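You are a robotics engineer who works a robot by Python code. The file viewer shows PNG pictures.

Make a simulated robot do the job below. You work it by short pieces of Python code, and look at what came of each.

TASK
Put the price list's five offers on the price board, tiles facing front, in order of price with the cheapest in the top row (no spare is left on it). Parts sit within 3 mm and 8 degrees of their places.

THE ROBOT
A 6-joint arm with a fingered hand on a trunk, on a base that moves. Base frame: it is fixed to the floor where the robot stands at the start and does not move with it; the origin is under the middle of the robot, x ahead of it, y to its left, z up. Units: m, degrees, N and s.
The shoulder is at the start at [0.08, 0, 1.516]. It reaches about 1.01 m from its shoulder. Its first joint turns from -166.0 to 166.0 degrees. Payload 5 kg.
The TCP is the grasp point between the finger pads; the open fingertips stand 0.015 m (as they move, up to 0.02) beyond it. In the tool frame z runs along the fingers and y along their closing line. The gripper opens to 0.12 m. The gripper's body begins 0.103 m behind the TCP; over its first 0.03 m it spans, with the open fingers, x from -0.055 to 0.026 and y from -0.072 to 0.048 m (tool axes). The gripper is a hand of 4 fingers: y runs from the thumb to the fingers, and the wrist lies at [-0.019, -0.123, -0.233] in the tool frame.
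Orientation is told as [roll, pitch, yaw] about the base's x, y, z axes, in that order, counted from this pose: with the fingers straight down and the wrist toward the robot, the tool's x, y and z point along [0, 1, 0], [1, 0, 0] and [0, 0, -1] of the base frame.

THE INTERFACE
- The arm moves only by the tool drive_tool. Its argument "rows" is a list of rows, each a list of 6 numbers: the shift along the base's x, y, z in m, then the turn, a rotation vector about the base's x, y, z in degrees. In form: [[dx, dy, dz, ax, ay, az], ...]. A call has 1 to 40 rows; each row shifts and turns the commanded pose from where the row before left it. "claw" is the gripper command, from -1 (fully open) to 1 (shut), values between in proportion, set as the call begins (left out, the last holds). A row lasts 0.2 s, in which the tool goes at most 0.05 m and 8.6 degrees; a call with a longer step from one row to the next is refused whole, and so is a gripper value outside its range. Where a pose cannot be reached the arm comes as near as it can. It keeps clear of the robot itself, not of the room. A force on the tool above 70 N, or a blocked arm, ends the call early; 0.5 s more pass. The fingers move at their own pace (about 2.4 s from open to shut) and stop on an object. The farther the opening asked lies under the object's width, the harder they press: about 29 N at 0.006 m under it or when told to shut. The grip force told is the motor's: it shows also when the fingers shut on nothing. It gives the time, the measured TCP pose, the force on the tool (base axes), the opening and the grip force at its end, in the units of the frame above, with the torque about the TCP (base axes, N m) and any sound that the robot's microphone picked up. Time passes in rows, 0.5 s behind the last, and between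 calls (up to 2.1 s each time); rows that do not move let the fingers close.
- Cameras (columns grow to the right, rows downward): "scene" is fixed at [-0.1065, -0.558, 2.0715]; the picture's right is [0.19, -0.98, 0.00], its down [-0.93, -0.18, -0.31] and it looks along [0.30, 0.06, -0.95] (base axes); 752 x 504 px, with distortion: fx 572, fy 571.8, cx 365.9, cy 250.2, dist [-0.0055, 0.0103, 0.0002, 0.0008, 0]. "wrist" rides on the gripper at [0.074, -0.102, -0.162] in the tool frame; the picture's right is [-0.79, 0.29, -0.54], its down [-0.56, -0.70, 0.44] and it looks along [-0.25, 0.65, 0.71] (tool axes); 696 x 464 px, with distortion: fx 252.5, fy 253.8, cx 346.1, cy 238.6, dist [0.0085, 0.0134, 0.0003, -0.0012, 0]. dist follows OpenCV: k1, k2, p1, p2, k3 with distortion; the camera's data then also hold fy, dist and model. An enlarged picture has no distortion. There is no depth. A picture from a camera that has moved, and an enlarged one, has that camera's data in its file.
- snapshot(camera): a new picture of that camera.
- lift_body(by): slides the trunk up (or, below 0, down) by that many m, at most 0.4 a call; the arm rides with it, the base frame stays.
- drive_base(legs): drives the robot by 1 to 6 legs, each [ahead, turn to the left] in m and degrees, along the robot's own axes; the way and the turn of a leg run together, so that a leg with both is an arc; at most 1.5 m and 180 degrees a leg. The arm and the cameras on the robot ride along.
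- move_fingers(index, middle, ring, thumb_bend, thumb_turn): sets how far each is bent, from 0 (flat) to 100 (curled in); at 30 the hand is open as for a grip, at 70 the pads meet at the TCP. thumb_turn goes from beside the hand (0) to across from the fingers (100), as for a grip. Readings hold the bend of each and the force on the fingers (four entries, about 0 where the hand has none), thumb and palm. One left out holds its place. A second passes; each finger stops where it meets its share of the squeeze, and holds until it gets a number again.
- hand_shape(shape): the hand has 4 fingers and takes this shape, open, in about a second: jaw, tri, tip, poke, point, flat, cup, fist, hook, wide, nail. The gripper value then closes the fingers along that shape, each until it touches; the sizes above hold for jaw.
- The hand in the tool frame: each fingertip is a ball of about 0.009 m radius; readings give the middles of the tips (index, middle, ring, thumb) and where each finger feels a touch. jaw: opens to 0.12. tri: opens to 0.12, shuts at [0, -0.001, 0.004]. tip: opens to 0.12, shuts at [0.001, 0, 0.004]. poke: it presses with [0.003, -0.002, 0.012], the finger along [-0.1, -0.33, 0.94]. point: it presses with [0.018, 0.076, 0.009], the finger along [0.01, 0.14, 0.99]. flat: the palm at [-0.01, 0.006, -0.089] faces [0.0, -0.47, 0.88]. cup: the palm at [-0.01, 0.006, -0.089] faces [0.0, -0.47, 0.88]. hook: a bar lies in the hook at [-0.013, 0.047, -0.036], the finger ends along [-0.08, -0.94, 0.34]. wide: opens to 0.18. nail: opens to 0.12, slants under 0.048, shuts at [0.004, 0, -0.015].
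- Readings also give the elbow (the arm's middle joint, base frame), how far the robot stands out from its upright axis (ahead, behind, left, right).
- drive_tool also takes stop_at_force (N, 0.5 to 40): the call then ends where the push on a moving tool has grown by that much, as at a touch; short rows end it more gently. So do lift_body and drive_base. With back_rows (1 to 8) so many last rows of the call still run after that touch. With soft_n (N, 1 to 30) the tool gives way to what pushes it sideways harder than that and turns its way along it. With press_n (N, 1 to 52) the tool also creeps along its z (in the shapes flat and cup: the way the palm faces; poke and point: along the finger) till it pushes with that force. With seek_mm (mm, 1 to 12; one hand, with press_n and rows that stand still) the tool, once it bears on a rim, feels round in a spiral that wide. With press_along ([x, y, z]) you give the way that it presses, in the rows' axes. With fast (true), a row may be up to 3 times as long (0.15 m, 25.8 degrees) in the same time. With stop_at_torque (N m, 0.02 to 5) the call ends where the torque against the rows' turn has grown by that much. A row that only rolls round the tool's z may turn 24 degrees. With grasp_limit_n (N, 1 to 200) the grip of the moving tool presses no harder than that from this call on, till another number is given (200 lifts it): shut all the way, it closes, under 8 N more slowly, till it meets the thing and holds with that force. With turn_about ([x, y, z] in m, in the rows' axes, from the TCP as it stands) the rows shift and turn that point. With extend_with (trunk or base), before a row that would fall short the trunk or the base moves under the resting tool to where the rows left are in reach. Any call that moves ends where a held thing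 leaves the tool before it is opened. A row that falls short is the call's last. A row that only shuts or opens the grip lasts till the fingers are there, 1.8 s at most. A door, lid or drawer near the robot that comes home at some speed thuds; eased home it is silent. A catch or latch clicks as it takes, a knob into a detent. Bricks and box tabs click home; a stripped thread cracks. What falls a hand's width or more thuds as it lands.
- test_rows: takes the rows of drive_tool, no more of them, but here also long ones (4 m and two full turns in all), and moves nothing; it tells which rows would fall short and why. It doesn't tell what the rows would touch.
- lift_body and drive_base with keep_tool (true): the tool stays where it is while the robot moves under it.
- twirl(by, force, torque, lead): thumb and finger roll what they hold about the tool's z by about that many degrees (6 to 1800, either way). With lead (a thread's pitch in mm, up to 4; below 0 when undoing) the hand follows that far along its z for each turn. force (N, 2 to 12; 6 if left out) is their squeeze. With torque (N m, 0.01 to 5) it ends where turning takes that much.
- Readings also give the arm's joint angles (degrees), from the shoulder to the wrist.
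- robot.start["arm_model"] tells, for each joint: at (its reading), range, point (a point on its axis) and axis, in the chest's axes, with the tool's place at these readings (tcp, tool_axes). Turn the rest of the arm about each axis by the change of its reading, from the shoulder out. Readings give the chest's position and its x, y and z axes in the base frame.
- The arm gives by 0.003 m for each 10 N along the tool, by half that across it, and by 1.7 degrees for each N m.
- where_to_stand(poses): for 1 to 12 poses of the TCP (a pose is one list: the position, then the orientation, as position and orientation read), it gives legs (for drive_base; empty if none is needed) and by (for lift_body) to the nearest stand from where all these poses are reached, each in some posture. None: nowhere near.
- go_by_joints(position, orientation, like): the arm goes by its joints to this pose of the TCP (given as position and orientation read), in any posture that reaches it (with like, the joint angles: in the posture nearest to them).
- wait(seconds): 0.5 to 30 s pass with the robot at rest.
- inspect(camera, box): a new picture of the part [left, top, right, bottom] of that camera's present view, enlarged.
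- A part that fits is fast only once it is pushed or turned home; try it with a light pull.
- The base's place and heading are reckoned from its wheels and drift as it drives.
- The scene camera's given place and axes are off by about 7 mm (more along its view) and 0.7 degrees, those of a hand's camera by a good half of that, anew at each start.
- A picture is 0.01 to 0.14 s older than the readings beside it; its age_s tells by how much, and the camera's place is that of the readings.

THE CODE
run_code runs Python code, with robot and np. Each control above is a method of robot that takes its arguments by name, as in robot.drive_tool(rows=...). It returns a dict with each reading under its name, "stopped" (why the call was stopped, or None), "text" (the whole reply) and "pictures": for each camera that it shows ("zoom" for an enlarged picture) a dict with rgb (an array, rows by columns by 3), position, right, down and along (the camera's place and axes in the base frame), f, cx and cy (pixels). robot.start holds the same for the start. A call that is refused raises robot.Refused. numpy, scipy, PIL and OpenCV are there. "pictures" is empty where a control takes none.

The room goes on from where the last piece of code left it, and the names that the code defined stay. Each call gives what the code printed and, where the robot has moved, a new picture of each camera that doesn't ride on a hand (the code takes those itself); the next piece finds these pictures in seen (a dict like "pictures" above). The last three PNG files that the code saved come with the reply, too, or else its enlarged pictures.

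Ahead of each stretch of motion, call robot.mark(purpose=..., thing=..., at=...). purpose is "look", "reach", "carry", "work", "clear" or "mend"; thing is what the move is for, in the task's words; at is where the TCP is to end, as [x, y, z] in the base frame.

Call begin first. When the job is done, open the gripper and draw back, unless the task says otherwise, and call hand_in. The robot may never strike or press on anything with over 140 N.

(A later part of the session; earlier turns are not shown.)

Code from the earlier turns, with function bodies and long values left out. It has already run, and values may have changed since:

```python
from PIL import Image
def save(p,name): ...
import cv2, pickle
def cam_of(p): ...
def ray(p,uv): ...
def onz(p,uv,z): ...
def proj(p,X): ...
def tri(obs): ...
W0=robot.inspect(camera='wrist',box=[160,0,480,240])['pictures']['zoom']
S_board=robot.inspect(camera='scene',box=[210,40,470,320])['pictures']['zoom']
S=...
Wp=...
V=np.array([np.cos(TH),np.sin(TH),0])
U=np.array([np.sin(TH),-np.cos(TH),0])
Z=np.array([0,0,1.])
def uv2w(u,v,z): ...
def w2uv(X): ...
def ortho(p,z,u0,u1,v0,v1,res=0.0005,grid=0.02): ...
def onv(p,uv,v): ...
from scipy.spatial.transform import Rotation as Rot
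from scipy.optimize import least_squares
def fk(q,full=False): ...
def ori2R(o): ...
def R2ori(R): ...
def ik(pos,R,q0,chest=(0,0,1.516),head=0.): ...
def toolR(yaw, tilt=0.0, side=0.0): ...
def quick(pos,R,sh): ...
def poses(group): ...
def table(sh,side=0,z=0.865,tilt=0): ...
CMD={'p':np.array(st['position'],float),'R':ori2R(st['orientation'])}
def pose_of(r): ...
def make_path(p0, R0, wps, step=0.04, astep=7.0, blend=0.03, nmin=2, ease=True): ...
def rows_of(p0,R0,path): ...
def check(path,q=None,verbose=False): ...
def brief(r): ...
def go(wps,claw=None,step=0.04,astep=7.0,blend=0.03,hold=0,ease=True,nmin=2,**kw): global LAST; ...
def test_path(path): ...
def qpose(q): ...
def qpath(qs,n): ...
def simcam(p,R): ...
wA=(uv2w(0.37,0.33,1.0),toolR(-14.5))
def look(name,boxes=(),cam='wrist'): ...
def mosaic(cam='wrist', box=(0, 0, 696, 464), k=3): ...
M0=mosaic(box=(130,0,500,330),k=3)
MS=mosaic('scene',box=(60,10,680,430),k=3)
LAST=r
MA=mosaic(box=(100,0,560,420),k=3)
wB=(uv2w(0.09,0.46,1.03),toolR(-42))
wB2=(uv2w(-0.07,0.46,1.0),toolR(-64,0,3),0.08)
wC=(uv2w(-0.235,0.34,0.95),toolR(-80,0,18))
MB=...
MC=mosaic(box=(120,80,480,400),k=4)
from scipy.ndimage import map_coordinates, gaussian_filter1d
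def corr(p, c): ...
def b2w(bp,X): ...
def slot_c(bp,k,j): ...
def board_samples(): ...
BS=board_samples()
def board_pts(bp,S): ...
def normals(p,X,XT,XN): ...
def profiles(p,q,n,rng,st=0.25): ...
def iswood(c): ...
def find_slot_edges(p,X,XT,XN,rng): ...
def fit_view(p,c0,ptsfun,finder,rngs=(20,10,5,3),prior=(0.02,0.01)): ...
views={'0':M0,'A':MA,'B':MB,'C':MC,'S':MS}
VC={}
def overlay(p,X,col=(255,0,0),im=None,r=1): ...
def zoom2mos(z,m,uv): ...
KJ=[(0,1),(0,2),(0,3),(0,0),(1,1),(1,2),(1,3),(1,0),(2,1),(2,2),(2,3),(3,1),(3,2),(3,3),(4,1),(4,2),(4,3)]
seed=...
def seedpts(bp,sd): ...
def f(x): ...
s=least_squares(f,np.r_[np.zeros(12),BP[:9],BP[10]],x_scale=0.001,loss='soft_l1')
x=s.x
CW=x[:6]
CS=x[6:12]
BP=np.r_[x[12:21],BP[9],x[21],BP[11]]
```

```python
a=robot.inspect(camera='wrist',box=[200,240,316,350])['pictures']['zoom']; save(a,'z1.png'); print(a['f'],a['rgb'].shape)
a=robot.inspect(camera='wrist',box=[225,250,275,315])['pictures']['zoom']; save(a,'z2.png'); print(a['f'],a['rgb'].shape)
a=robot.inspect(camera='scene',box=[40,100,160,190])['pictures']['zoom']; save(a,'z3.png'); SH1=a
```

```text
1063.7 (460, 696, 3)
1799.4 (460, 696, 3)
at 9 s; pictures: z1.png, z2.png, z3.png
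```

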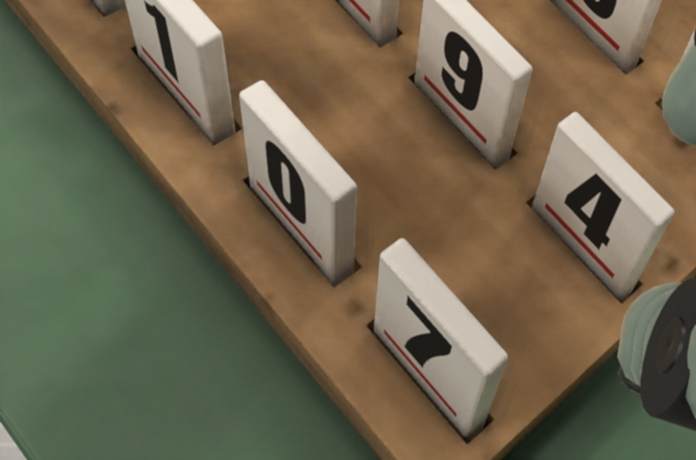

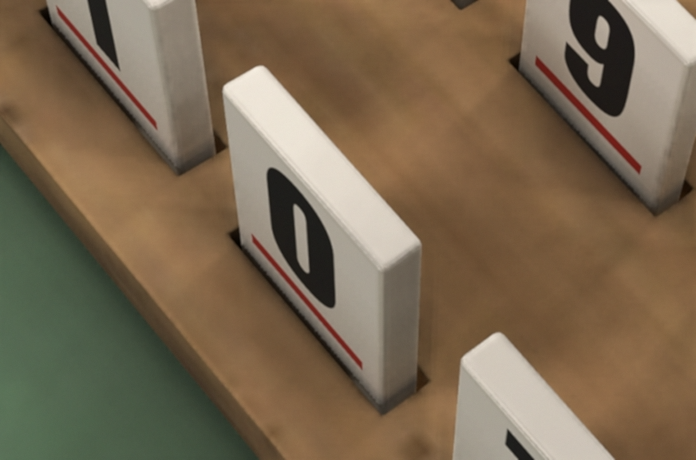

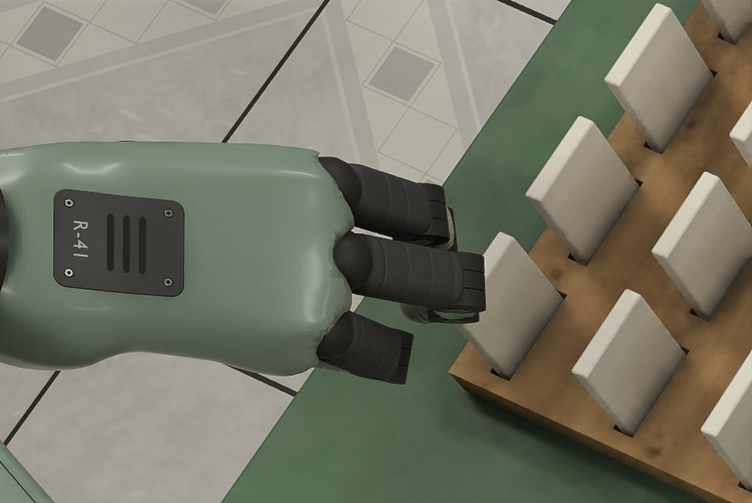

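```python
# tile frame: origin at the middle of its top; axes: a (to the right, seen from the front), b (front to back), c (up)
RHO=0.0008
def box_samples(Wd,Th,Ht,cam_local,nw=8,nh=8,nt=2,hmin=0.,bottom=True):
    # samples on silhouette edges; rows: sa,sb,sc (in -1..1 of the box), tangent axis
    S=[]; half=np.array([Wd/2,Th/2,Ht/2]); cl=cam_local+np.array([0,0,Ht/2])
    for ax,n in((0,nw),(1,nt),(2,nh)):
        o=[i for i in range(3) if i!=ax]
        for s1 in(-1,1):
            for s2 in(-1,1):
                f1=cl[o[0]]*s1>half[o[0]]; f2=cl[o[1]]*s2>half[o[1]]
                if f1==f2: continue
                for t in (np.linspace(-.85,.85,n) if ax!=1 else np.linspace(-.35,.35,n)):
                    x=np.zeros(3); x[ax]=t; x[o[0]]=s1; x[o[1]]=s2
                    if not bottom and x[2]<-0.8: continue
                    S.append(np.r_[x,ax])
    return np.array(S)
def box_pts(S,dims,R,t,campos,rho=RHO):
    half=np.array(dims)/2; ax=S[:,3].astype(int); E=np.eye(3)[ax]
    Xl=S[:,:3]*(half-rho)-np.array([0,0,half[2]]); X=Xl@R.T+t; T=E@R.T
    out=(S[:,:3]*(1-E))@R.T
    n=np.cross(T,X-campos); n/=np.linalg.norm(n,axis=1,keepdims=True); n*=np.sign((n*out).sum(1))[:,None]
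    X=X+n*rho
    return X,X+T*0.001,X+n*0.001
def whiteness(c): return 2*c.min(-1)-c.max(-1)
def iswhite(c): return (c.min(-1)>70)&((c.max(-1)-c.min(-1))<0.2*c.max(-1))&(c[...,0]>=c[...,1]-1)
def find_tile_edges(p,X,XT,XN,rng,inside=iswhite,meas=whiteness,thr=9):
    q,n,sc=normals(p,X,XT,XN); H,W=p['rgb'].shape[:2]
    front=(X-p['position'])@p['along']>0.05
    ts,pr=profiles(p,q,n,rng+4); g=-gaussian_filter1d(meas(pr),3,axis=1,order=1)*4
    sh=12; out=np.roll(pr,-sh,1); ins=np.roll(pr,sh,1)
    ok=inside(ins)&(np.abs(ts)<=rng)[None]&(out.mean(-1)>2)
    s=np.where(ok,g,0); i=s.argmax(1); ar=np.arange(len(q)); i=np.clip(i,1,len(ts)-2)
    a,b,c=g[ar,i-1],g[ar,i],g[ar,i+1]; dlt=np.clip((a-c)/(2*(a-2*b+c)-1e-9),-1,1)
    t=ts[i]+dlt*0.25
    good=(s[ar,i]>thr)&front&(q[:,0]>15)&(q[:,0]<W-15)&(q[:,1]>15)&(q[:,1]<H-15)&(b>=a)&(b>=c)
    return good,q+n*t[:,None],n
def yawR(deg):  # tile axes for a tile whose front-to-back direction has this yaw
    b=np.array([np.cos(np.radians(deg)),np.sin(np.radians(deg)),0]); return np.array([np.cross(b,Z),b,Z]).T
# seed: tile top centres
topC={(0,0):(645,930),(0,1):(507,770),(0,2):(384,631),(0,3):(272,503),(0,4):(172,392),(1,0):(808,799),(1,1):(678,666),(1,2):(559,544),(1,3):(452,432),(1,4):(354,335),(2,1):(814,581),(2,2):(701,468),(2,3):(597,383),(2,4):(503,293),(3,1):(924,514),(3,2):(817,422),(3,3):(718,337),(3,4):(627,257)}
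topB={(3,4):(324,388),(3,3):(300,473),(3,2):(270,578),(3,1):(233,705),(2,4):(193,361),(2,3):(152,453),(2,2):(97,564)}
RP=np.array([-0.24,0.375,0.86,0.,0.063,0.0615,0.042,0.008])  # u0,v0,ztop,yaw,pitch u,pitch v,W,T
def rack_top(rp,c,r): return b2w(rp,[c*rp[4],r*rp[5],0])
def f(x):
    return np.concatenate([proj(corr(MC,CW),[rack_top(x,*k) for k in topC]).ravel()-np.ravel(list(topC.values())),proj(corr(MB,CW),[rack_top(x,*k) for k in topB]).ravel()-np.ravel(list(topB.values()))])
s=least_squares(f,RP[:6],x_scale=0.001,loss='soft_l1'); RP[:6]=s.x; print(RP,np.degrees(RP[3]),np.std(s.fun))
def rack_samples(rp,p):
    Rr=yawR(-104.5+np.degrees(rp[3])); out=[]
    for c in range(4):
        for r_ in range(5):
            t=rack_top(rp,c,r_); S_=box_samples(rp[6],rp[7],0.048,Rr.T@(p['position']-t),nw=5,nh=5,nt=1,bottom=False)
            out.append(np.c_[S_,np.full(len(S_),c),np.full(len(S_),r_)])
    return np.vstack(out)
def rack_pts(rp,S_,p):
    Rr=yawR(-104.5+np.degrees(rp[3])); t=b2w(rp,np.c_[S_[:,4]*rp[4],S_[:,5]*rp[5],0*S_[:,4]])
    return box_pts(S_,(rp[6],rp[7],0.048),Rr,t,p['position'])
DV_={k:np.zeros(6) for k in views}
def bundle(names,rngs,sig=(0.0007,0.0004),rack_in=('B','C','S')):
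    global CW,CS,BP,RP
    wn=[k for k in names if k!='S']
    def cam(k,x):
        return corr(views[k],x[6:12] if k=='S' else x[:6]+x[32+6*wn.index(k):38+6*wn.index(k)])
    x=np.r_[CW,CS,BP,RP,np.concatenate([DV_.get(k,np.zeros(6)) for k in wn])]
    for rng in rngs:
        D=[]
        for k in names:
            p=cam(k,x); good,m,n=find_slot_edges(p,*board_pts(x[12:24],BS),rng); D.append((k,'b',BS[good],m[good],n[good]))
            if k in rack_in:
                S_=rack_samples(x[24:32],p); good,m,n=find_tile_edges(p,*rack_pts(x[24:32],S_,p),rng+1); D.append((k,'r',S_[good],m[good],n[good]))
        def f(x,split=False):
            out=[]
            for k,kind,S_,m,n in D:
                p=cam(k,x); X=board_pts(x[12:24],S_)[0] if kind=='b' else rack_pts(x[24:32],S_,p)[0]
                e=((proj(p,X)-m)*n).sum(1)*(1 if kind=='b' else 0.6)
                out.append(e if split else np.sign(e)*np.sqrt(np.log1p((e/0.8)**2))*0.8)
            if split: return out
            d=x[32:].reshape(-1,6)
            return np.r_[np.concatenate(out),x[:3]/0.007,x[3:6]/0.004,x[6:9]/0.012,x[9:12]/0.008,(d[:,:3]/sig[0]).ravel(),(d[:,3:]/sig[1]).ravel()]
        s=least_squares(f,x,x_scale=0.001,max_nfev=25); x=s.x
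    CW,CS,BP,RP=x[:6],x[6:12],x[12:24],x[24:32]
    for i,k in enumerate(wn): DV_[k]=x[32+6*i:38+6*i]; print(k,np.degrees(DV_[k][:3]).round(3),(DV_[k][3:]*1000).round(2))
    for d,e in zip(D,f(x,True)): print(d[0],d[1],len(e),np.median(np.abs(e)).round(2),end=' | ')
    print('\nCW',np.degrees(CW[:3]),CW[3:]*1000,'CS',np.degrees(CS[:3]),CS[3:]*1000); print('BP',(BP*1000).round(2),np.degrees(BP[3])); print('RP',(RP*1000).round(2),np.degrees(RP[3]))
bundle(list(views),(6,4,3,2))
p=corr(MC,CW+DV_['C']); im=overlay(p,rack_pts(RP,rack_samples(RP,p),p)[0]); Image.fromarray(overlay(p,board_pts(BP,BS)[0],im=im)).save('o1.png')
```

```text
[-0.2518  0.3827  0.85   -0.0061  0.0635  0.0626  0.042   0.008 ] -0.3495490421368362 2.2354521496705284
0 [-0.025  0.005 -0.001] [0.12 0.16 0.22]
A [-0.004 -0.02   0.022] [-0.38  0.07 -0.28]
B [0.013 0.065 0.01 ] [ 0.32 -0.33 -0.17]
C [ 0.016 -0.048 -0.033] [-0.08  0.1   0.2 ]
0 b 318 0.34 | A b 299 0.18 | B b 222 0.14 | B r 96 0.07 | C b 185 0.16 | C r 210 0.08 | S b 369 0.14 | S r 220 0.05 | 
CW [ 0.0877  0.2129 -0.169 ] [-3.528  -0.1    -3.4986] CS [0.4167 0.1152 0.1299] [-4.156  -0.8568  2.8257]
BP [ 298.81  338.36  807.39   -6.19   55.92   49.86 -151.72   71.87  131.76   44.98  130.9     8.74] -0.35485154266272134
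RP [-252.01  383.04  848.99   -5.72   63.9    62.86   43.68    7.89] -0.3278297820717266
at 9 s; pictures: o1.png
```

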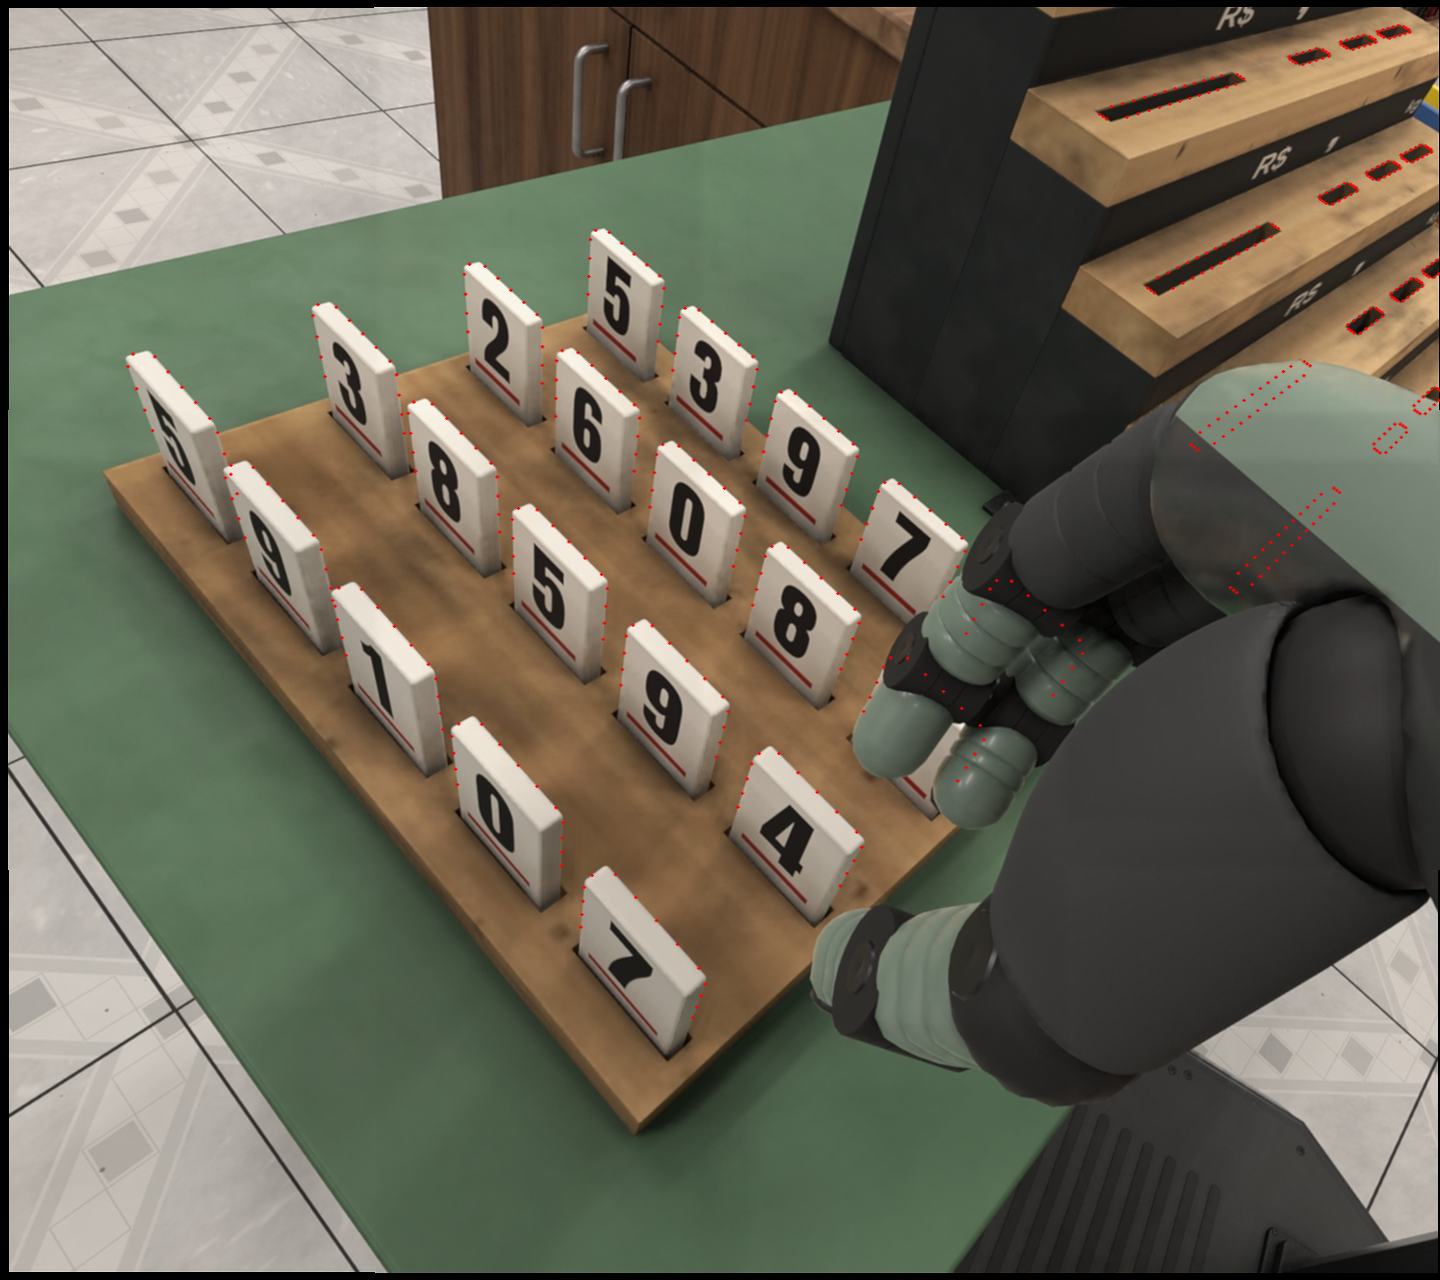

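```python
pC=corr(MC,CW+DV_['C']); pB=corr(MB,CW+DV_['B']); pA=corr(MA,CW+DV_['A']); pS=corr(MS,CS)
def w2b(bp,X):
    q=w2uv(X)-bp[:3]; c,s=np.cos(bp[3]),np.sin(bp[3])
    return np.stack([c*q[...,0]+s*q[...,1],-s*q[...,0]+c*q[...,1],q[...,2]],-1)
def rect(p,origin,e1,e2,r1,r2,res=0.0001,tick=0.005):
    a=np.arange(r1[0],r1[1],res); b=np.arange(r2[1],r2[0],-res); aa,bb=np.meshgrid(a,b)
    X=origin+aa[...,None]*e1+bb[...,None]*e2
    q=proj(p,X.reshape(-1,3)).reshape(len(b),len(a),2).astype(np.float32)
    im=np.ascontiguousarray(cv2.remap(p['rgb'],q[...,0],q[...,1],cv2.INTER_CUBIC))
    for u in np.arange(np.ceil(r1[0]/tick)*tick,r1[1],tick):
        x=int(round((u-r1[0])/res)); cv2.line(im,(x,0),(x,8),(255,0,0),1); cv2.putText(im,'%d'%round(u*1000),(x-8,20),0,0.35,(255,255,0),1)
    for v in np.arange(np.ceil(r2[0]/tick)*tick,r2[1],tick):
        y=int(round((r2[1]-v)/res)); cv2.line(im,(0,y),(8,y),(255,0,0),1); cv2.putText(im,'%d'%round(v*1000),(10,y+4),0,0.35,(255,255,0),1)
    return im
BY=-14.5+np.degrees(BP[3]); RB=yawR(BY); RY=-104.5+np.degrees(RP[3]); RR=yawR(RY)
i1=rect(pC,rack_top(RP,1,0)-RR[:,1]*0.004,RR[:,0],Z,(-0.03,0.03),(-0.065,0.005))
i2=rect(pA,b2w(BP,[0,BP[4]*2.5,BP[5]*3]),RB[:,0],Z,(-0.06,0.0),(-0.06,0.01))
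Image.fromarray(np.hstack([i1,i2[:i1.shape[0]]])).save('o1.png')
print('rack corner',w2uv(tri([(pC,(636,1112)),(corr(SH1,CS),(449,373))])[0]))
print('header corner',w2b(BP,tri([(pB,(731,131)),(corr(S_board,CS),(227,33))])[0]))
print('step corner',w2b(BP,tri([(pB,(603,345)),(corr(S_board,CS),(243,93))])[0]))
# true tool frame from the camera
PO=[(M0,),(MA,),(MB,),(MC,)]
offs=[];rots=[]
for m in(M0,MA,MB,MC):
    p,R=m['pose']; offs.append(R.T@(m['position']-p)); rots.append(R.T@np.array([m['right'],m['down'],m['along']]).T)
CAMp=np.mean(offs,0); CAMR=Rot.from_matrix(np.array(rots)).mean().as_matrix(); print(CAMp,CAMR.T)
def tool_of(m):
    Rc=Rot.from_matrix(np.array([m['right'],m['down'],m['along']]).T).as_matrix(); R=Rc@CAMR.T
    return np.array(m['position'])-R@CAMp,R
for m,wp in((MA,wA),(MB,wB),(MC,wC)):
    p,R=tool_of(m); print('cam-derived minus commanded',(w2uv(p-wp[0])*1000).round(2),np.degrees(Rot.from_matrix(R@wp[1].T).as_rotvec()).round(2))
def toolcam(m):
    # the corrected camera in the tool frame
    p,R=tool_of(m); c=corr(m,CW); o=dict(c); o.update(position=R.T@(c['position']-p),right=R.T@c['right'],down=R.T@c['down'],along=R.T@c['along']); return o
HZ=mosaic(box=(300,150,450,370),k=6); tc=toolcam(HZ)
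im=overlay(tc,HZ['tips'],r=3)
for t in HZ['tips']:
    q=proj(tc,t)[0]; cv2.circle(im,(int(q[0]),int(q[1])),int(0.009*tc['f']/((t-tc['position'])@tc['along'])),(255,255,0),1)
Image.fromarray(im).save('o2.png'); print(HZ['tips'])
```

```text
rack corner [-0.273   0.3531  0.7945]
header corner [-0.236   0.2538  0.3134]
step corner [-0.2348  0.2515  0.1982]
[ 0.0712 -0.1015 -0.1612] [[-0.7892  0.2881 -0.5423]
 [-0.5601 -0.7     0.4431]
 [-0.2519  0.6535  0.7138]]
cam-derived minus commanded [-0.62 -0.8  -1.37] [-0.1   0.27 -0.25]
cam-derived minus commanded [ 0.27 -0.57 -2.69] [-0.19 -0.14 -0.12]
cam-derived minus commanded [ 2.73 -1.72 -0.03] [-0.07 -0.17  0.07]
[[ 0.0111  0.0232  0.0047]
 [-0.012   0.0242  0.0036]
 [-0.0331 -0.0082 -0.0652]
 [-0.0004 -0.0248  0.0034]]
at 9 s; pictures: o1.png, o2.png
```

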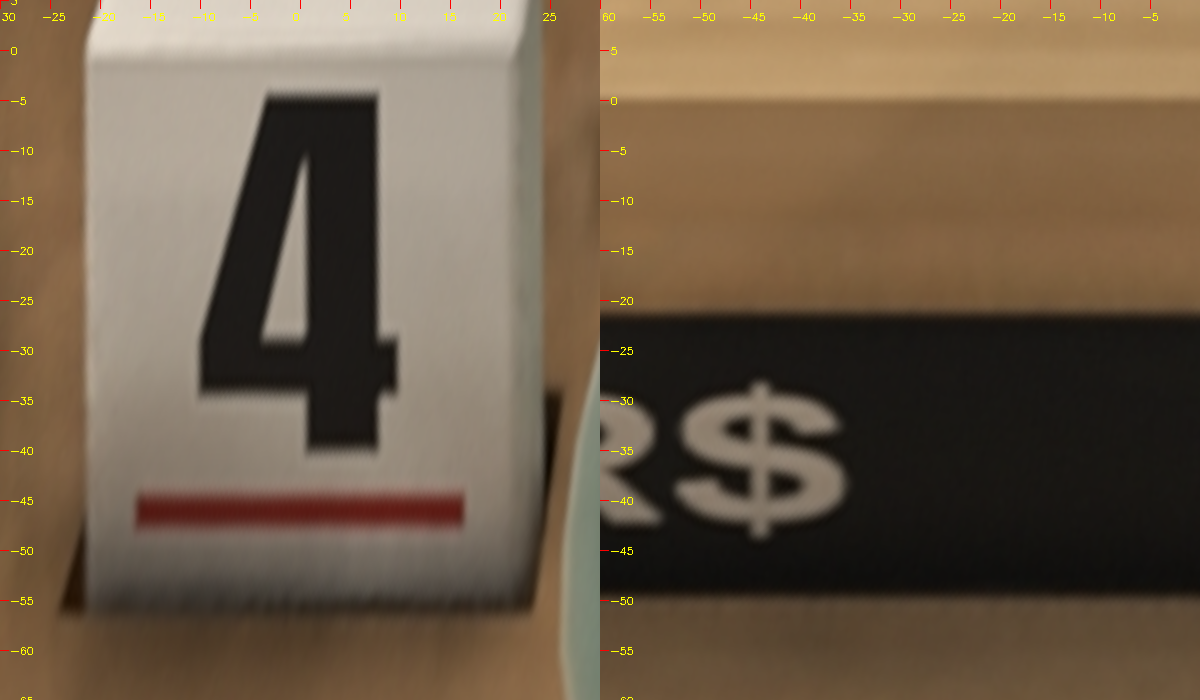

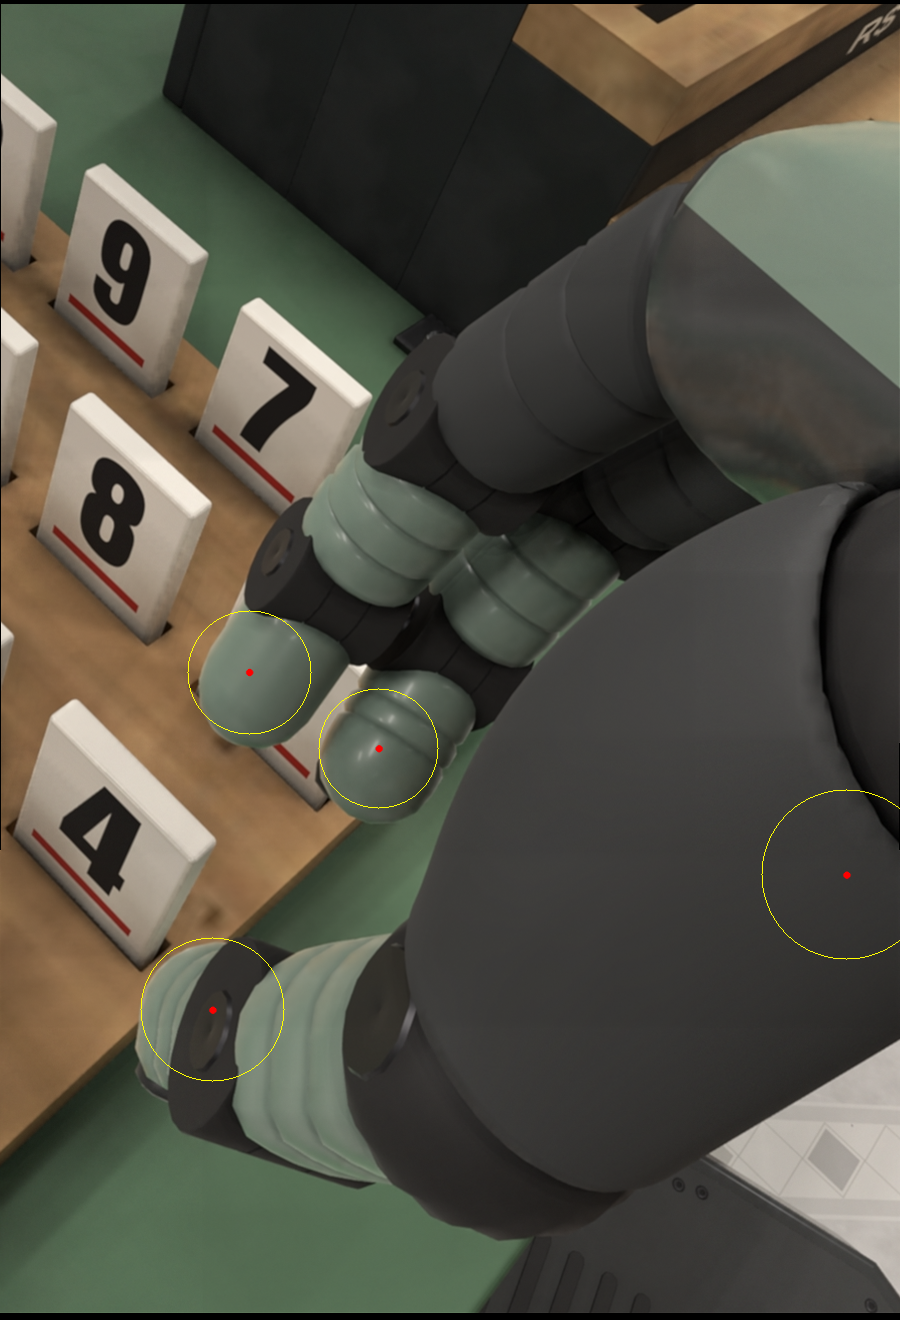

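```python
def onx(p,uv,x):
    r=ray(p,uv); o=np.array(p['position']); return o+r*((x-o[0])/r[:,0])[:,None]
tc2=dict(tc); tc2['position']=tc['position']+np.array([0.0015,0.0015,-0.001])
print('tips px',proj(tc2,HZ['tips']))
print('index tip',onx(tc2,[(257,688)],0.0111))
for x in(0.019,0.021,0.023): print(x,'DIP,PIP',onx(tc2,[(277,552),(405,400)],x).round(4).tolist(),'thumb',onx(tc2,[(212,1028),(380,1020)],x-0.01).round(4).tolist())
# scene view of the knuckles
p,R=tool_of(HZ); c=corr(SH1,CS); sc_=dict(c); sc_.update(position=R.T@(c['position']-p),right=R.T@c['right'],down=R.T@c['down'],along=R.T@c['along'])
print('scene cam dir in tool',sc_['position']/np.linalg.norm(sc_['position']))
print(proj(sc_,HZ['tips']))
print('table z from rack', w2uv(tri([(pC,(637,1133)),(corr(SH1,CS),(462,391))])[0]))
```

```text
tips px [[ 250.6292  688.1141]
 [ 380.005   763.8962]
 [ 847.9892  896.6261]
 [ 214.0898 1028.1613]]
index tip [[0.0111 0.0221 0.0024]]
0.019 DIP,PIP [[0.019, 0.0384, -0.0056], [0.019, 0.0531, -0.0305]] thumb [[0.009, -0.0343, -0.0164], [0.009, -0.0412, -0.0503]]
0.021 DIP,PIP [[0.021, 0.0335, -0.0111], [0.021, 0.0477, -0.0351]] thumb [[0.011, -0.0363, -0.0208], [0.011, -0.0431, -0.0536]]
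0.023 DIP,PIP [[0.023, 0.0285, -0.0166], [0.023, 0.0422, -0.0398]] thumb [[0.013, -0.0384, -0.0251], [0.013, -0.0449, -0.057]]
scene cam dir in tool [-0.1613  0.4263 -0.8901]
[[417.4602 234.9881]
 [418.1372 293.1061]
 [246.3735 316.8022]
 [293.9336 262.5866]]
table z from rack [-0.2734  0.3511  0.7785]
at 9 s; pictures: none, as the robot has not moved
```

```python
i1=rect(pB,b2w(BP,slot_c(BP,1,0)+[BP[10]/2,0,0]),RB[:,1],Z,(-0.015,0.015),(-0.04,0.005))
i2=rect(pA,b2w(BP,slot_c(BP,0,1)+[0,BP[11]/2,0]),RB[:,0],Z,(-0.03,0.03),(-0.04,0.005))
i3=rect(pB,b2w(BP,slot_c(BP,1,0)+[0,-BP[11]/2,0]),RB[:,0],Z,(0.03,0.075),(-0.04,0.005))
im=np.hstack([i1,i2,i3]); im=(255*(im/255.)**0.6).astype(np.uint8)
Image.fromarray(im).save('o1.png')
Image.fromarray((255*(cv2.resize(MB['rgb'][720:910,480:940],None,fx=3,fy=3,interpolation=cv2.INTER_CUBIC)/255.)**0.6).astype(np.uint8)).save('o2.png')
```

```text
at 9 s; pictures: o1.png, o2.png
```

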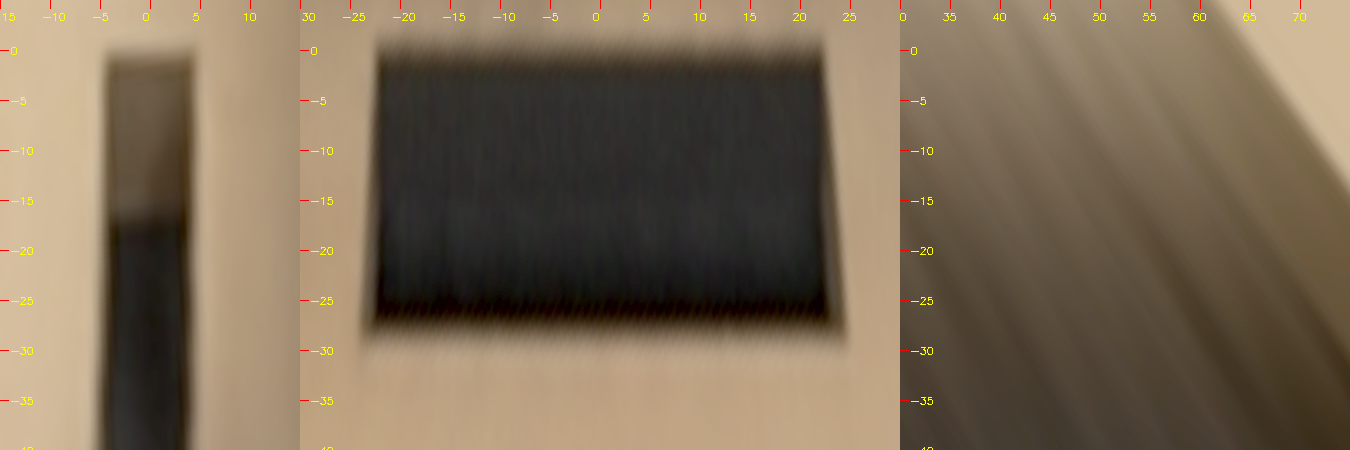

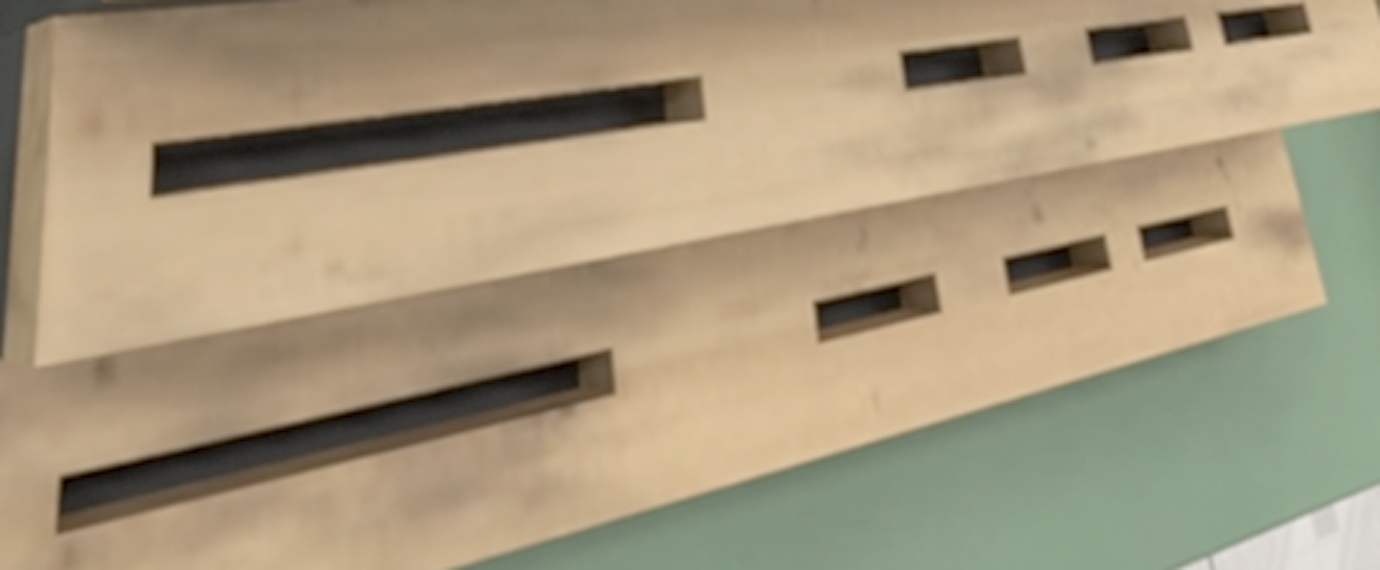

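```python
CAMp=CAMp+np.array([0.0015,0.0015,-0.001])
need=[(0,1),(1,2),(1,3),(0,4),(2,4),(2,3),(3,2),(3,1),(1,0),(1,1),(0,3),(1,4)]
for k in need:
    out=[]
    for side in(0,5):
        for dz in(0,0.025):
            p=rack_top(RP,*k)+Z*(dz-0.0025); D,A,e=quick(p,toolR(RY,0,side),np.array([0.08,0,1.516])); out+=[round(D,3),round(A)]
    print(k,out)
for k in[(0,1),(0,4)]:
    p=rack_top(RP,*k)
    path=make_path(CMD['p'],CMD['R'],[(p+Z*0.022,toolR(RY)),(p-Z*0.0025,toolR(RY))]); o=check(path); print(k,o[-1].round(1),o[:,7].max()); print(test_path(path)['text'].split('\n')[0])
```

```text
(0, 1) [np.float64(0.662), 106, np.float64(0.646), 110, np.float64(0.654), 105, np.float64(0.637), 109]
(1, 2) [np.float64(0.667), 101, np.float64(0.651), 105, np.float64(0.656), 99, np.float64(0.64), 103]
(1, 3) [np.float64(0.707), 94, np.float64(0.692), 99, np.float64(0.696), 93, np.float64(0.68), 97]
(0, 4) [np.float64(0.778), 180, np.float64(0.764), 180, np.float64(0.766), 180, np.float64(0.752), 180]
(2, 4) [np.float64(0.728), 86, np.float64(0.714), 91, np.float64(0.715), 85, np.float64(0.7), 90]
(2, 3) [np.float64(0.683), 95, np.float64(0.668), 98, np.float64(0.671), 93, np.float64(0.655), 96]
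(3, 2) [np.float64(0.622), 97, np.float64(0.604), 101, np.float64(0.61), 95, np.float64(0.592), 98]
(3, 1) [np.float64(0.582), 101, np.float64(0.563), 104, np.float64(0.572), 98, np.float64(0.553), 101]
(1, 0) [np.float64(0.598), 111, np.float64(0.58), 114, np.float64(0.59), 109, np.float64(0.572), 112]
(1, 1) [np.float64(0.63), 106, np.float64(0.613), 110, np.float64(0.621), 104, np.float64(0.604), 108]
(0, 3) [np.float64(0.736), 90, np.float64(0.722), 96, np.float64(0.725), 91, np.float64(0.71), 96]
(1, 4) [np.float64(0.751), 78, np.float64(0.737), 88, np.float64(0.738), 83, np.float64(0.724), 89]
(0, 1) [ -30.8   17.8    0.    68.5  -27.  -112.2  131.1    0. ] 38.478806973065076
would fall short: row 3, 4 (row 3: joint 5 at its end (1 is at the shoulder); short by 0.027 m and 7.0 degrees; another posture of the arm reaches the last pose; with extend_with the robot looks for a place from which the rows are in reach)
(0, 4) [-18.5  50.    0.   11.9 -30.1 -81.4 132.5  84.8] 84.75297827892821
would fall short: row 10, 11 (row 10: the arm is stretched; short by 0.018 m and 1.0 degrees; the last pose is in reach with the trunk moved by -0.05 m; with extend_with the robot looks for a place from which the rows are in reach)
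at 9 s; pictures: scene
```

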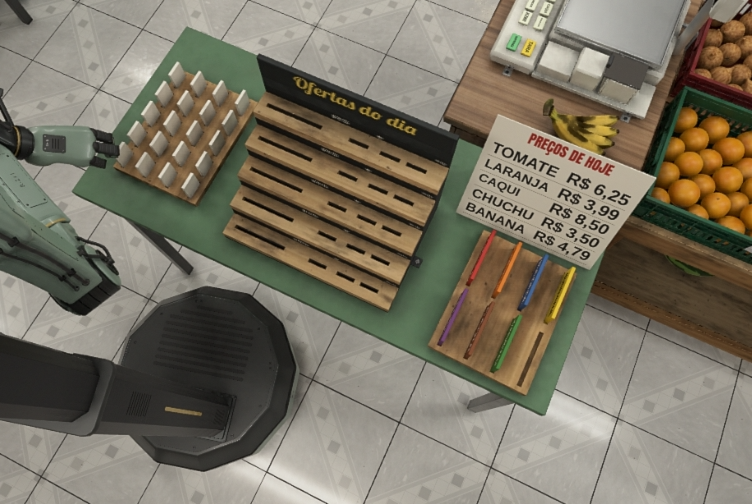

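```python
def safe_go(wps,**kw):
    path=make_path(CMD['p'],CMD['R'],wps,kw.get('step',0.04),kw.get('astep',7.0),kw.get('blend',0.03),kw.get('nmin',2),kw.get('ease',True))
    t=test_path(path)['text'].split('\n')[0]
    if 'every row' not in t:
        print('NOT MOVED:',t); check(path,verbose=True); raise RuntimeError('path')
    return go(wps,**kw)
def fit_tile(p,R0,t0,dims,rngs=(8,4,2),bottom=False,prior=(0.03,0.003),inside=iswhite,meas=whiteness,nw=16,nh=16,mask=None,thr=9):
    x=np.zeros(6)
    def pose(x): return R0@Rot.from_rotvec(x[:3]).as_matrix(),t0+R0@x[3:]
    pr=np.r_[np.ones(3)*prior[0],np.ones(3)*prior[1]]
    for rng in rngs:
        R,t=pose(x); S_=box_samples(*dims,R.T@(p['position']-t),nw=nw,nh=nh,nt=3,bottom=bottom)
        if mask is not None: S_=S_[mask(S_)]
        good,m,n=find_tile_edges(p,*box_pts(S_,dims,R,t,p['position']),rng,inside,meas,thr)
        def f(x,raw=False):
            e=((proj(p,box_pts(S_[good],dims,*pose(x),p['position'])[0])-m[good])*n[good]).sum(1)
            if raw: return e
            sc=max(0.6,rng/5)
            return np.r_[np.sign(e)*np.sqrt(np.log1p((e/sc)**2))*sc,x/pr*0.5]
        s=least_squares(f,x,x_scale=0.001); x=s.x
    return (*pose(x),good.sum(),np.median(np.abs(f(x,True))),S_,m[good])
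def rack_view(m,rngs=(8,4,2),tiles=None):
    # camera correction that fits the rack's remaining tiles in this picture
    def pts():
        p=corr(m,CW); S_=rack_samples(RP,p); keep=np.array([(int(a),int(b)) not in TAKEN for a,b in S_[:,4:6]])
        return rack_pts(RP,S_[keep],p)
    c,good,mm,n,res=fit_view(m,CW,pts,find_tile_edges,rngs=rngs,prior=(0.002,0.001))
    return c,good.sum(),np.median(np.abs(res))
TAKEN=set()
top=rack_top(RP,0,1)
robot.mark(purpose='reach',thing='digit tile 0',at=[float(x) for x in top-Z*0.0025])
r=safe_go([(top+Z*0.05-V*0.035,toolR(-89,0,8)),(top+Z*0.019,toolR(RY))],step=0.03)
M=mosaic(box=(150,130,470,400),k=4)
c,n,e=rack_view(M); print('rack fit',np.degrees(c[:3]-CW[:3]).round(2),((c[3:]-CW[3:])*1000).round(2),n,e)
p_,R_=tool_of(M); print('tool minus cmd',(w2uv(p_-CMD['p'])*1000).round(2),np.degrees(Rot.from_matrix(R_@CMD['R'].T).as_rotvec()).round(2))
pc=corr(M,c); Image.fromarray(overlay(pc,rack_pts(RP,rack_samples(RP,pc),pc)[0])).save('m.png')
```

```text
t 10.9 uvz [-0.2504  0.4473  0.8654] ori [0.3, 0.0, -104.9] F [0.2, -0.3, 0.1] grip 0.03 0.0 ff [0.0, 0.0, 0.1, 0.0, 0.1, 0.0] stop None q [-30.9, 17.3, 0.0, 72.5, -27.9, -115.2, 129.6] chest z 1.516
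rack fit [-0.04 -0.02  0.06] [ 0.57 -0.85  1.63] 113 0.2327231402340818
tool minus cmd [ 0.52  0.29 -3.78] [-0.19 -0.29 -0.09]
at 11 s; pictures: scene, m.png
```

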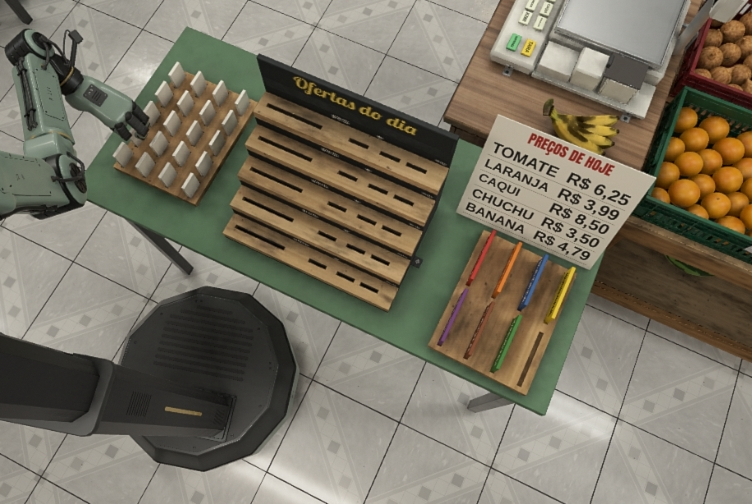

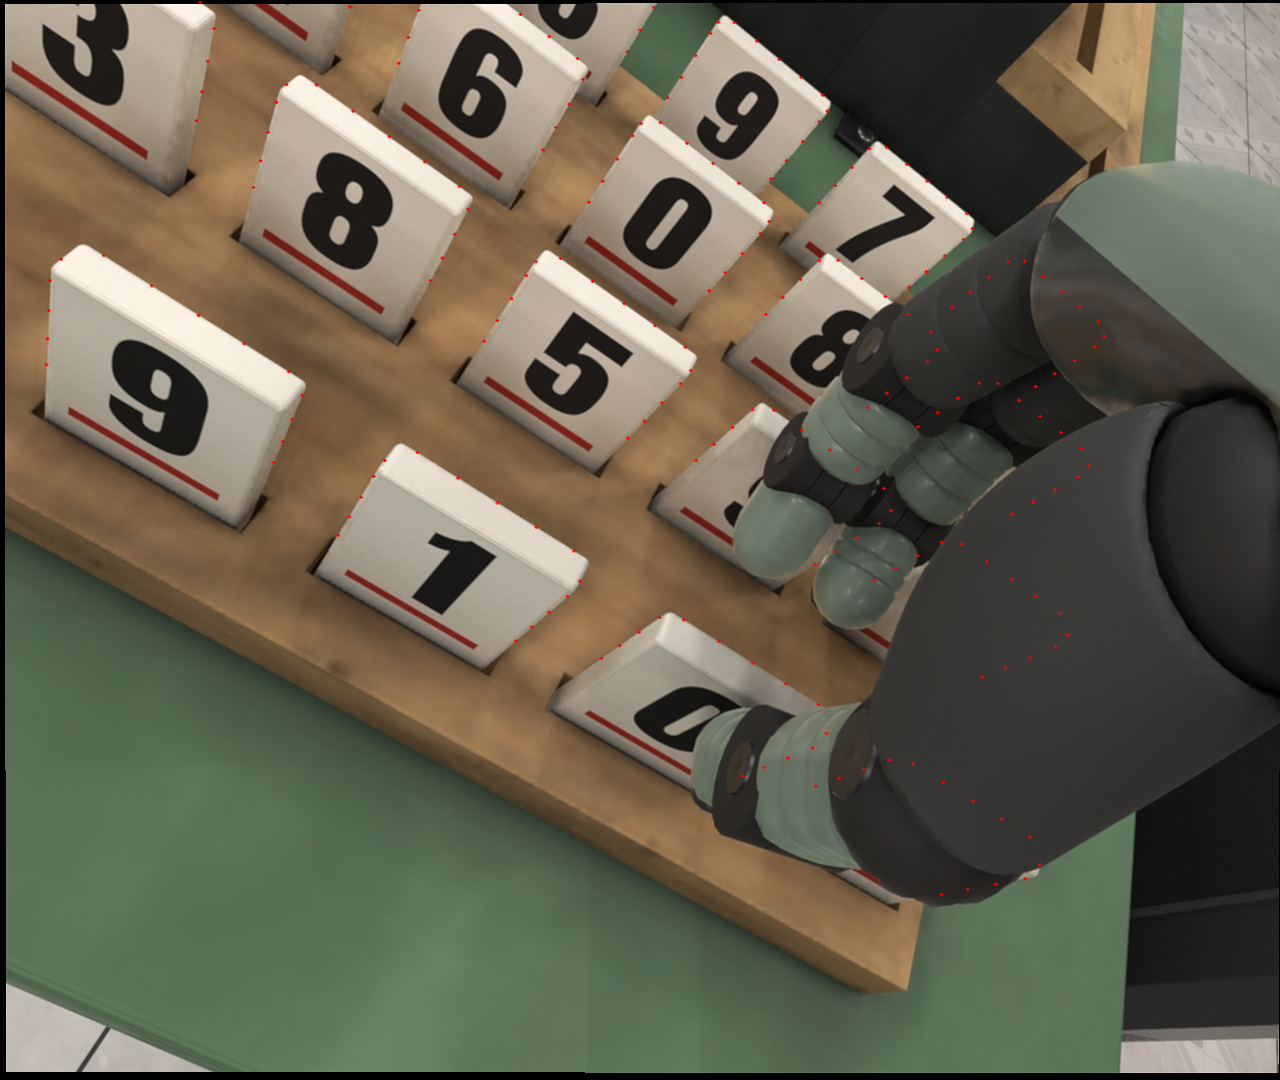

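```python
TCR=CAMR@Rot.from_rotvec(CW[:3]).as_matrix(); TCp=CAMp+CAMR@CW[3:]
def tool_from(pc):
    Rc=np.array([pc['right'],pc['down'],pc['along']]).T; R=Rc@TCR.T
    return pc['position']-R@TCp,R
def in_tool(m):
    o={k:v for k,v in m.items()}; o.update(position=TCp,right=TCR[:,0],down=TCR[:,1],along=TCR[:,2]); return o
views['D']=M; DV_['D']=c-CW
bundle(list(views),(3,2),rack_in=('B','C','S','D'))
BY=-14.5+np.degrees(BP[3]); RB=yawR(BY); RY=-104.5+np.degrees(RP[3]); RR=yawR(RY)
c,n,e=rack_view(M); pc=corr(M,c); p_,R_=tool_from(pc)
print('tool minus cmd',(w2uv(p_-CMD['p'])*1000).round(2),np.degrees(Rot.from_matrix(R_@CMD['R'].T).as_rotvec()).round(2))
print('tile top in tool',R_.T@(rack_top(RP,0,1)-p_))
print(TCp,CAMp+CAMR@CW[3:])
M2=robot.snapshot(camera='wrist'); print(M2['text'],M2['pictures']['wrist']['position']-M['position'])
```

```text
0 [-0.019  0.011 -0.003] [0.17 0.04 0.28]
A [-0.001 -0.013  0.017] [-0.24  0.11 -0.29]
B [0.02  0.057 0.003] [ 0.34 -0.33 -0.28]
C [ 0.018 -0.06  -0.047] [-0.32  0.48 -0.11]
D [-0.018  0.008  0.029] [ 0.   -0.31  0.39]
0 b 319 0.34 | A b 298 0.18 | B b 222 0.14 | B r 97 0.09 | C b 185 0.17 | C r 211 0.09 | S b 369 0.13 | S r 218 0.05 | D b 16 0.23 | D r 114 0.12 | 
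CW [ 0.049   0.2454 -0.1142] [-4.9581 -0.6314 -1.9581] CS [0.4269 0.1169 0.1863] [-4.4498 -1.1894  5.0564]
BP [ 298.09  339.33  805.94   -7.37   55.89   49.85 -151.66   71.85  131.72   44.97  130.83    8.74] -0.4224916775212654
RP [-252.38  384.45  847.83   -6.57   63.87   62.82   43.77    7.83] -0.3763926708741197
tool minus cmd [ 1.87  1.23 -5.61] [-0.16 -0.34 -0.2 ]
tile top in tool [ 0.     -0.0022  0.0146]
[ 0.0764 -0.1033 -0.1628] [ 0.0774 -0.1023 -0.1612]
taken [0. 0. 0.]
at 11 s; pictures: none, as the robot has not moved
```

```python
TCp=TCp+np.array([-0.0005,0.0007,0.001])
def corrected(p_now,R_now,p_want,R_want):
    # commanded pose that brings the measured pose to the wanted one
    dR=R_want@R_now.T
    return CMD['p']+(p_want-p_now), dR@CMD['R']
GRIP_TOP=np.array([-0.0005,0,-0.0027])
p_,R_=tool_from(pc); Rw=toolR(RY); pw=rack_top(RP,0,1)-Rw@GRIP_TOP
tgt=corrected(p_,R_,pw,Rw); print(w2uv(tgt[0]-CMD['p']))
r=safe_go([tgt],step=0.012,nmin=2)
def grip(claw,n=1,**kw):
    global LAST
    r=robot.drive_tool(rows=[[0.]*6]*n,claw=claw,**kw); LAST=r; brief(r); print('  bend',r['bend'],'tips',r['fingertips']); return r
r=grip(1,grasp_limit_n=10)
print(r['text'])
M=mosaic(box=(220,180,450,400),k=5); save(M,'m.png')
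c,n,e=rack_view(M); pc=corr(M,c); p_,R_=tool_from(pc); print(n,e,'tile top in tool',R_.T@(rack_top(RP,0,1)-p_))
```

```text
[-0.0015  0.0001 -0.0183]
t 11.9 uvz [-0.2524  0.4454  0.848 ] ori [-0.3, 0.1, -104.9] F [-0.4, 0.2, -0.3] grip 0.03 0.1 ff [0.0, 0.0, 0.0, 0.0, 0.0, 0.0] stop None q [-30.9, 17.8, 0.0, 69.1, -26.8, -112.9, 130.8] chest z 1.5159
t 13.8 uvz [-0.2521  0.4456  0.8478] ori [-0.3, 0.1, -105.0] F [-0.5, -0.5, 0.5] grip 0.0025 9.8 ff [5.5, 3.9, 0.0, 0.0, 9.5, 0.0] stop None q [-30.8, 17.8, 0.0, 69.1, -26.8, -112.8, 130.8] chest z 1.516
  bend [69.0, 69.0, 99.0, 68.0, 100.0] tips [[0.0107, 0.0094, 0.0047], [-0.0107, 0.0107, 0.0038], [-0.0331, -0.0075, -0.0729], [-0.0005, -0.0125, 0.0036]]
clock: 13.8
position: [0.4945, 0.1325, 0.8478]
orientation: [-0.3, 0.1, -105.0]
force: [-0.5, -0.5, 0.5]
mean force: [-0.14, -0.16, 0.18]
moment: [-0.01, 0.01, -0.04]
grip_width: 0.0025
finger_force: 9.8
shape: tri
bend: [69.0, 69.0, 99.0, 68.0, 100.0]
finger forces: [5.5, 3.9, 0.0, 0.0, 9.5, 0.0]
fingertips: [[0.0107, 0.0094, 0.0047], [-0.0107, 0.0107, 0.0038], [-0.0331, -0.0075, -0.0729], [-0.0005, -0.0125, 0.0036]]
touch: [[0.011, 0.0015, 0.0045], [-0.0116, 0.0035, 0.0034], -, [-0.0008, -0.0046, 0.0039]]
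joint angles: [-30.8, 17.8, 0.0, 69.1, -26.8, -112.8, 130.8]
elbow: [0.2184, 0.08, 1.1392]
joints allow a turn about the tool's z of: [10.0, -280.0]
trunk travel left (down, up): [-0.795, 0.045]
robot x, y, heading: [-0.0002, -0.003, -0.2]
stands out: [0.616, 0.296, 0.338, 0.338]
chest position: [0.0001, 0.0006, 1.516]
chest axes: [[1.0, 0.0, -0.0001], [0.0, 1.0, -0.0001], [0.0001, 0.0001, 1.0]]
49 0.12236475407548272 tile top in tool [ 0.0011 -0.0004 -0.0009]
at 14 s; pictures: scene, m.png
```

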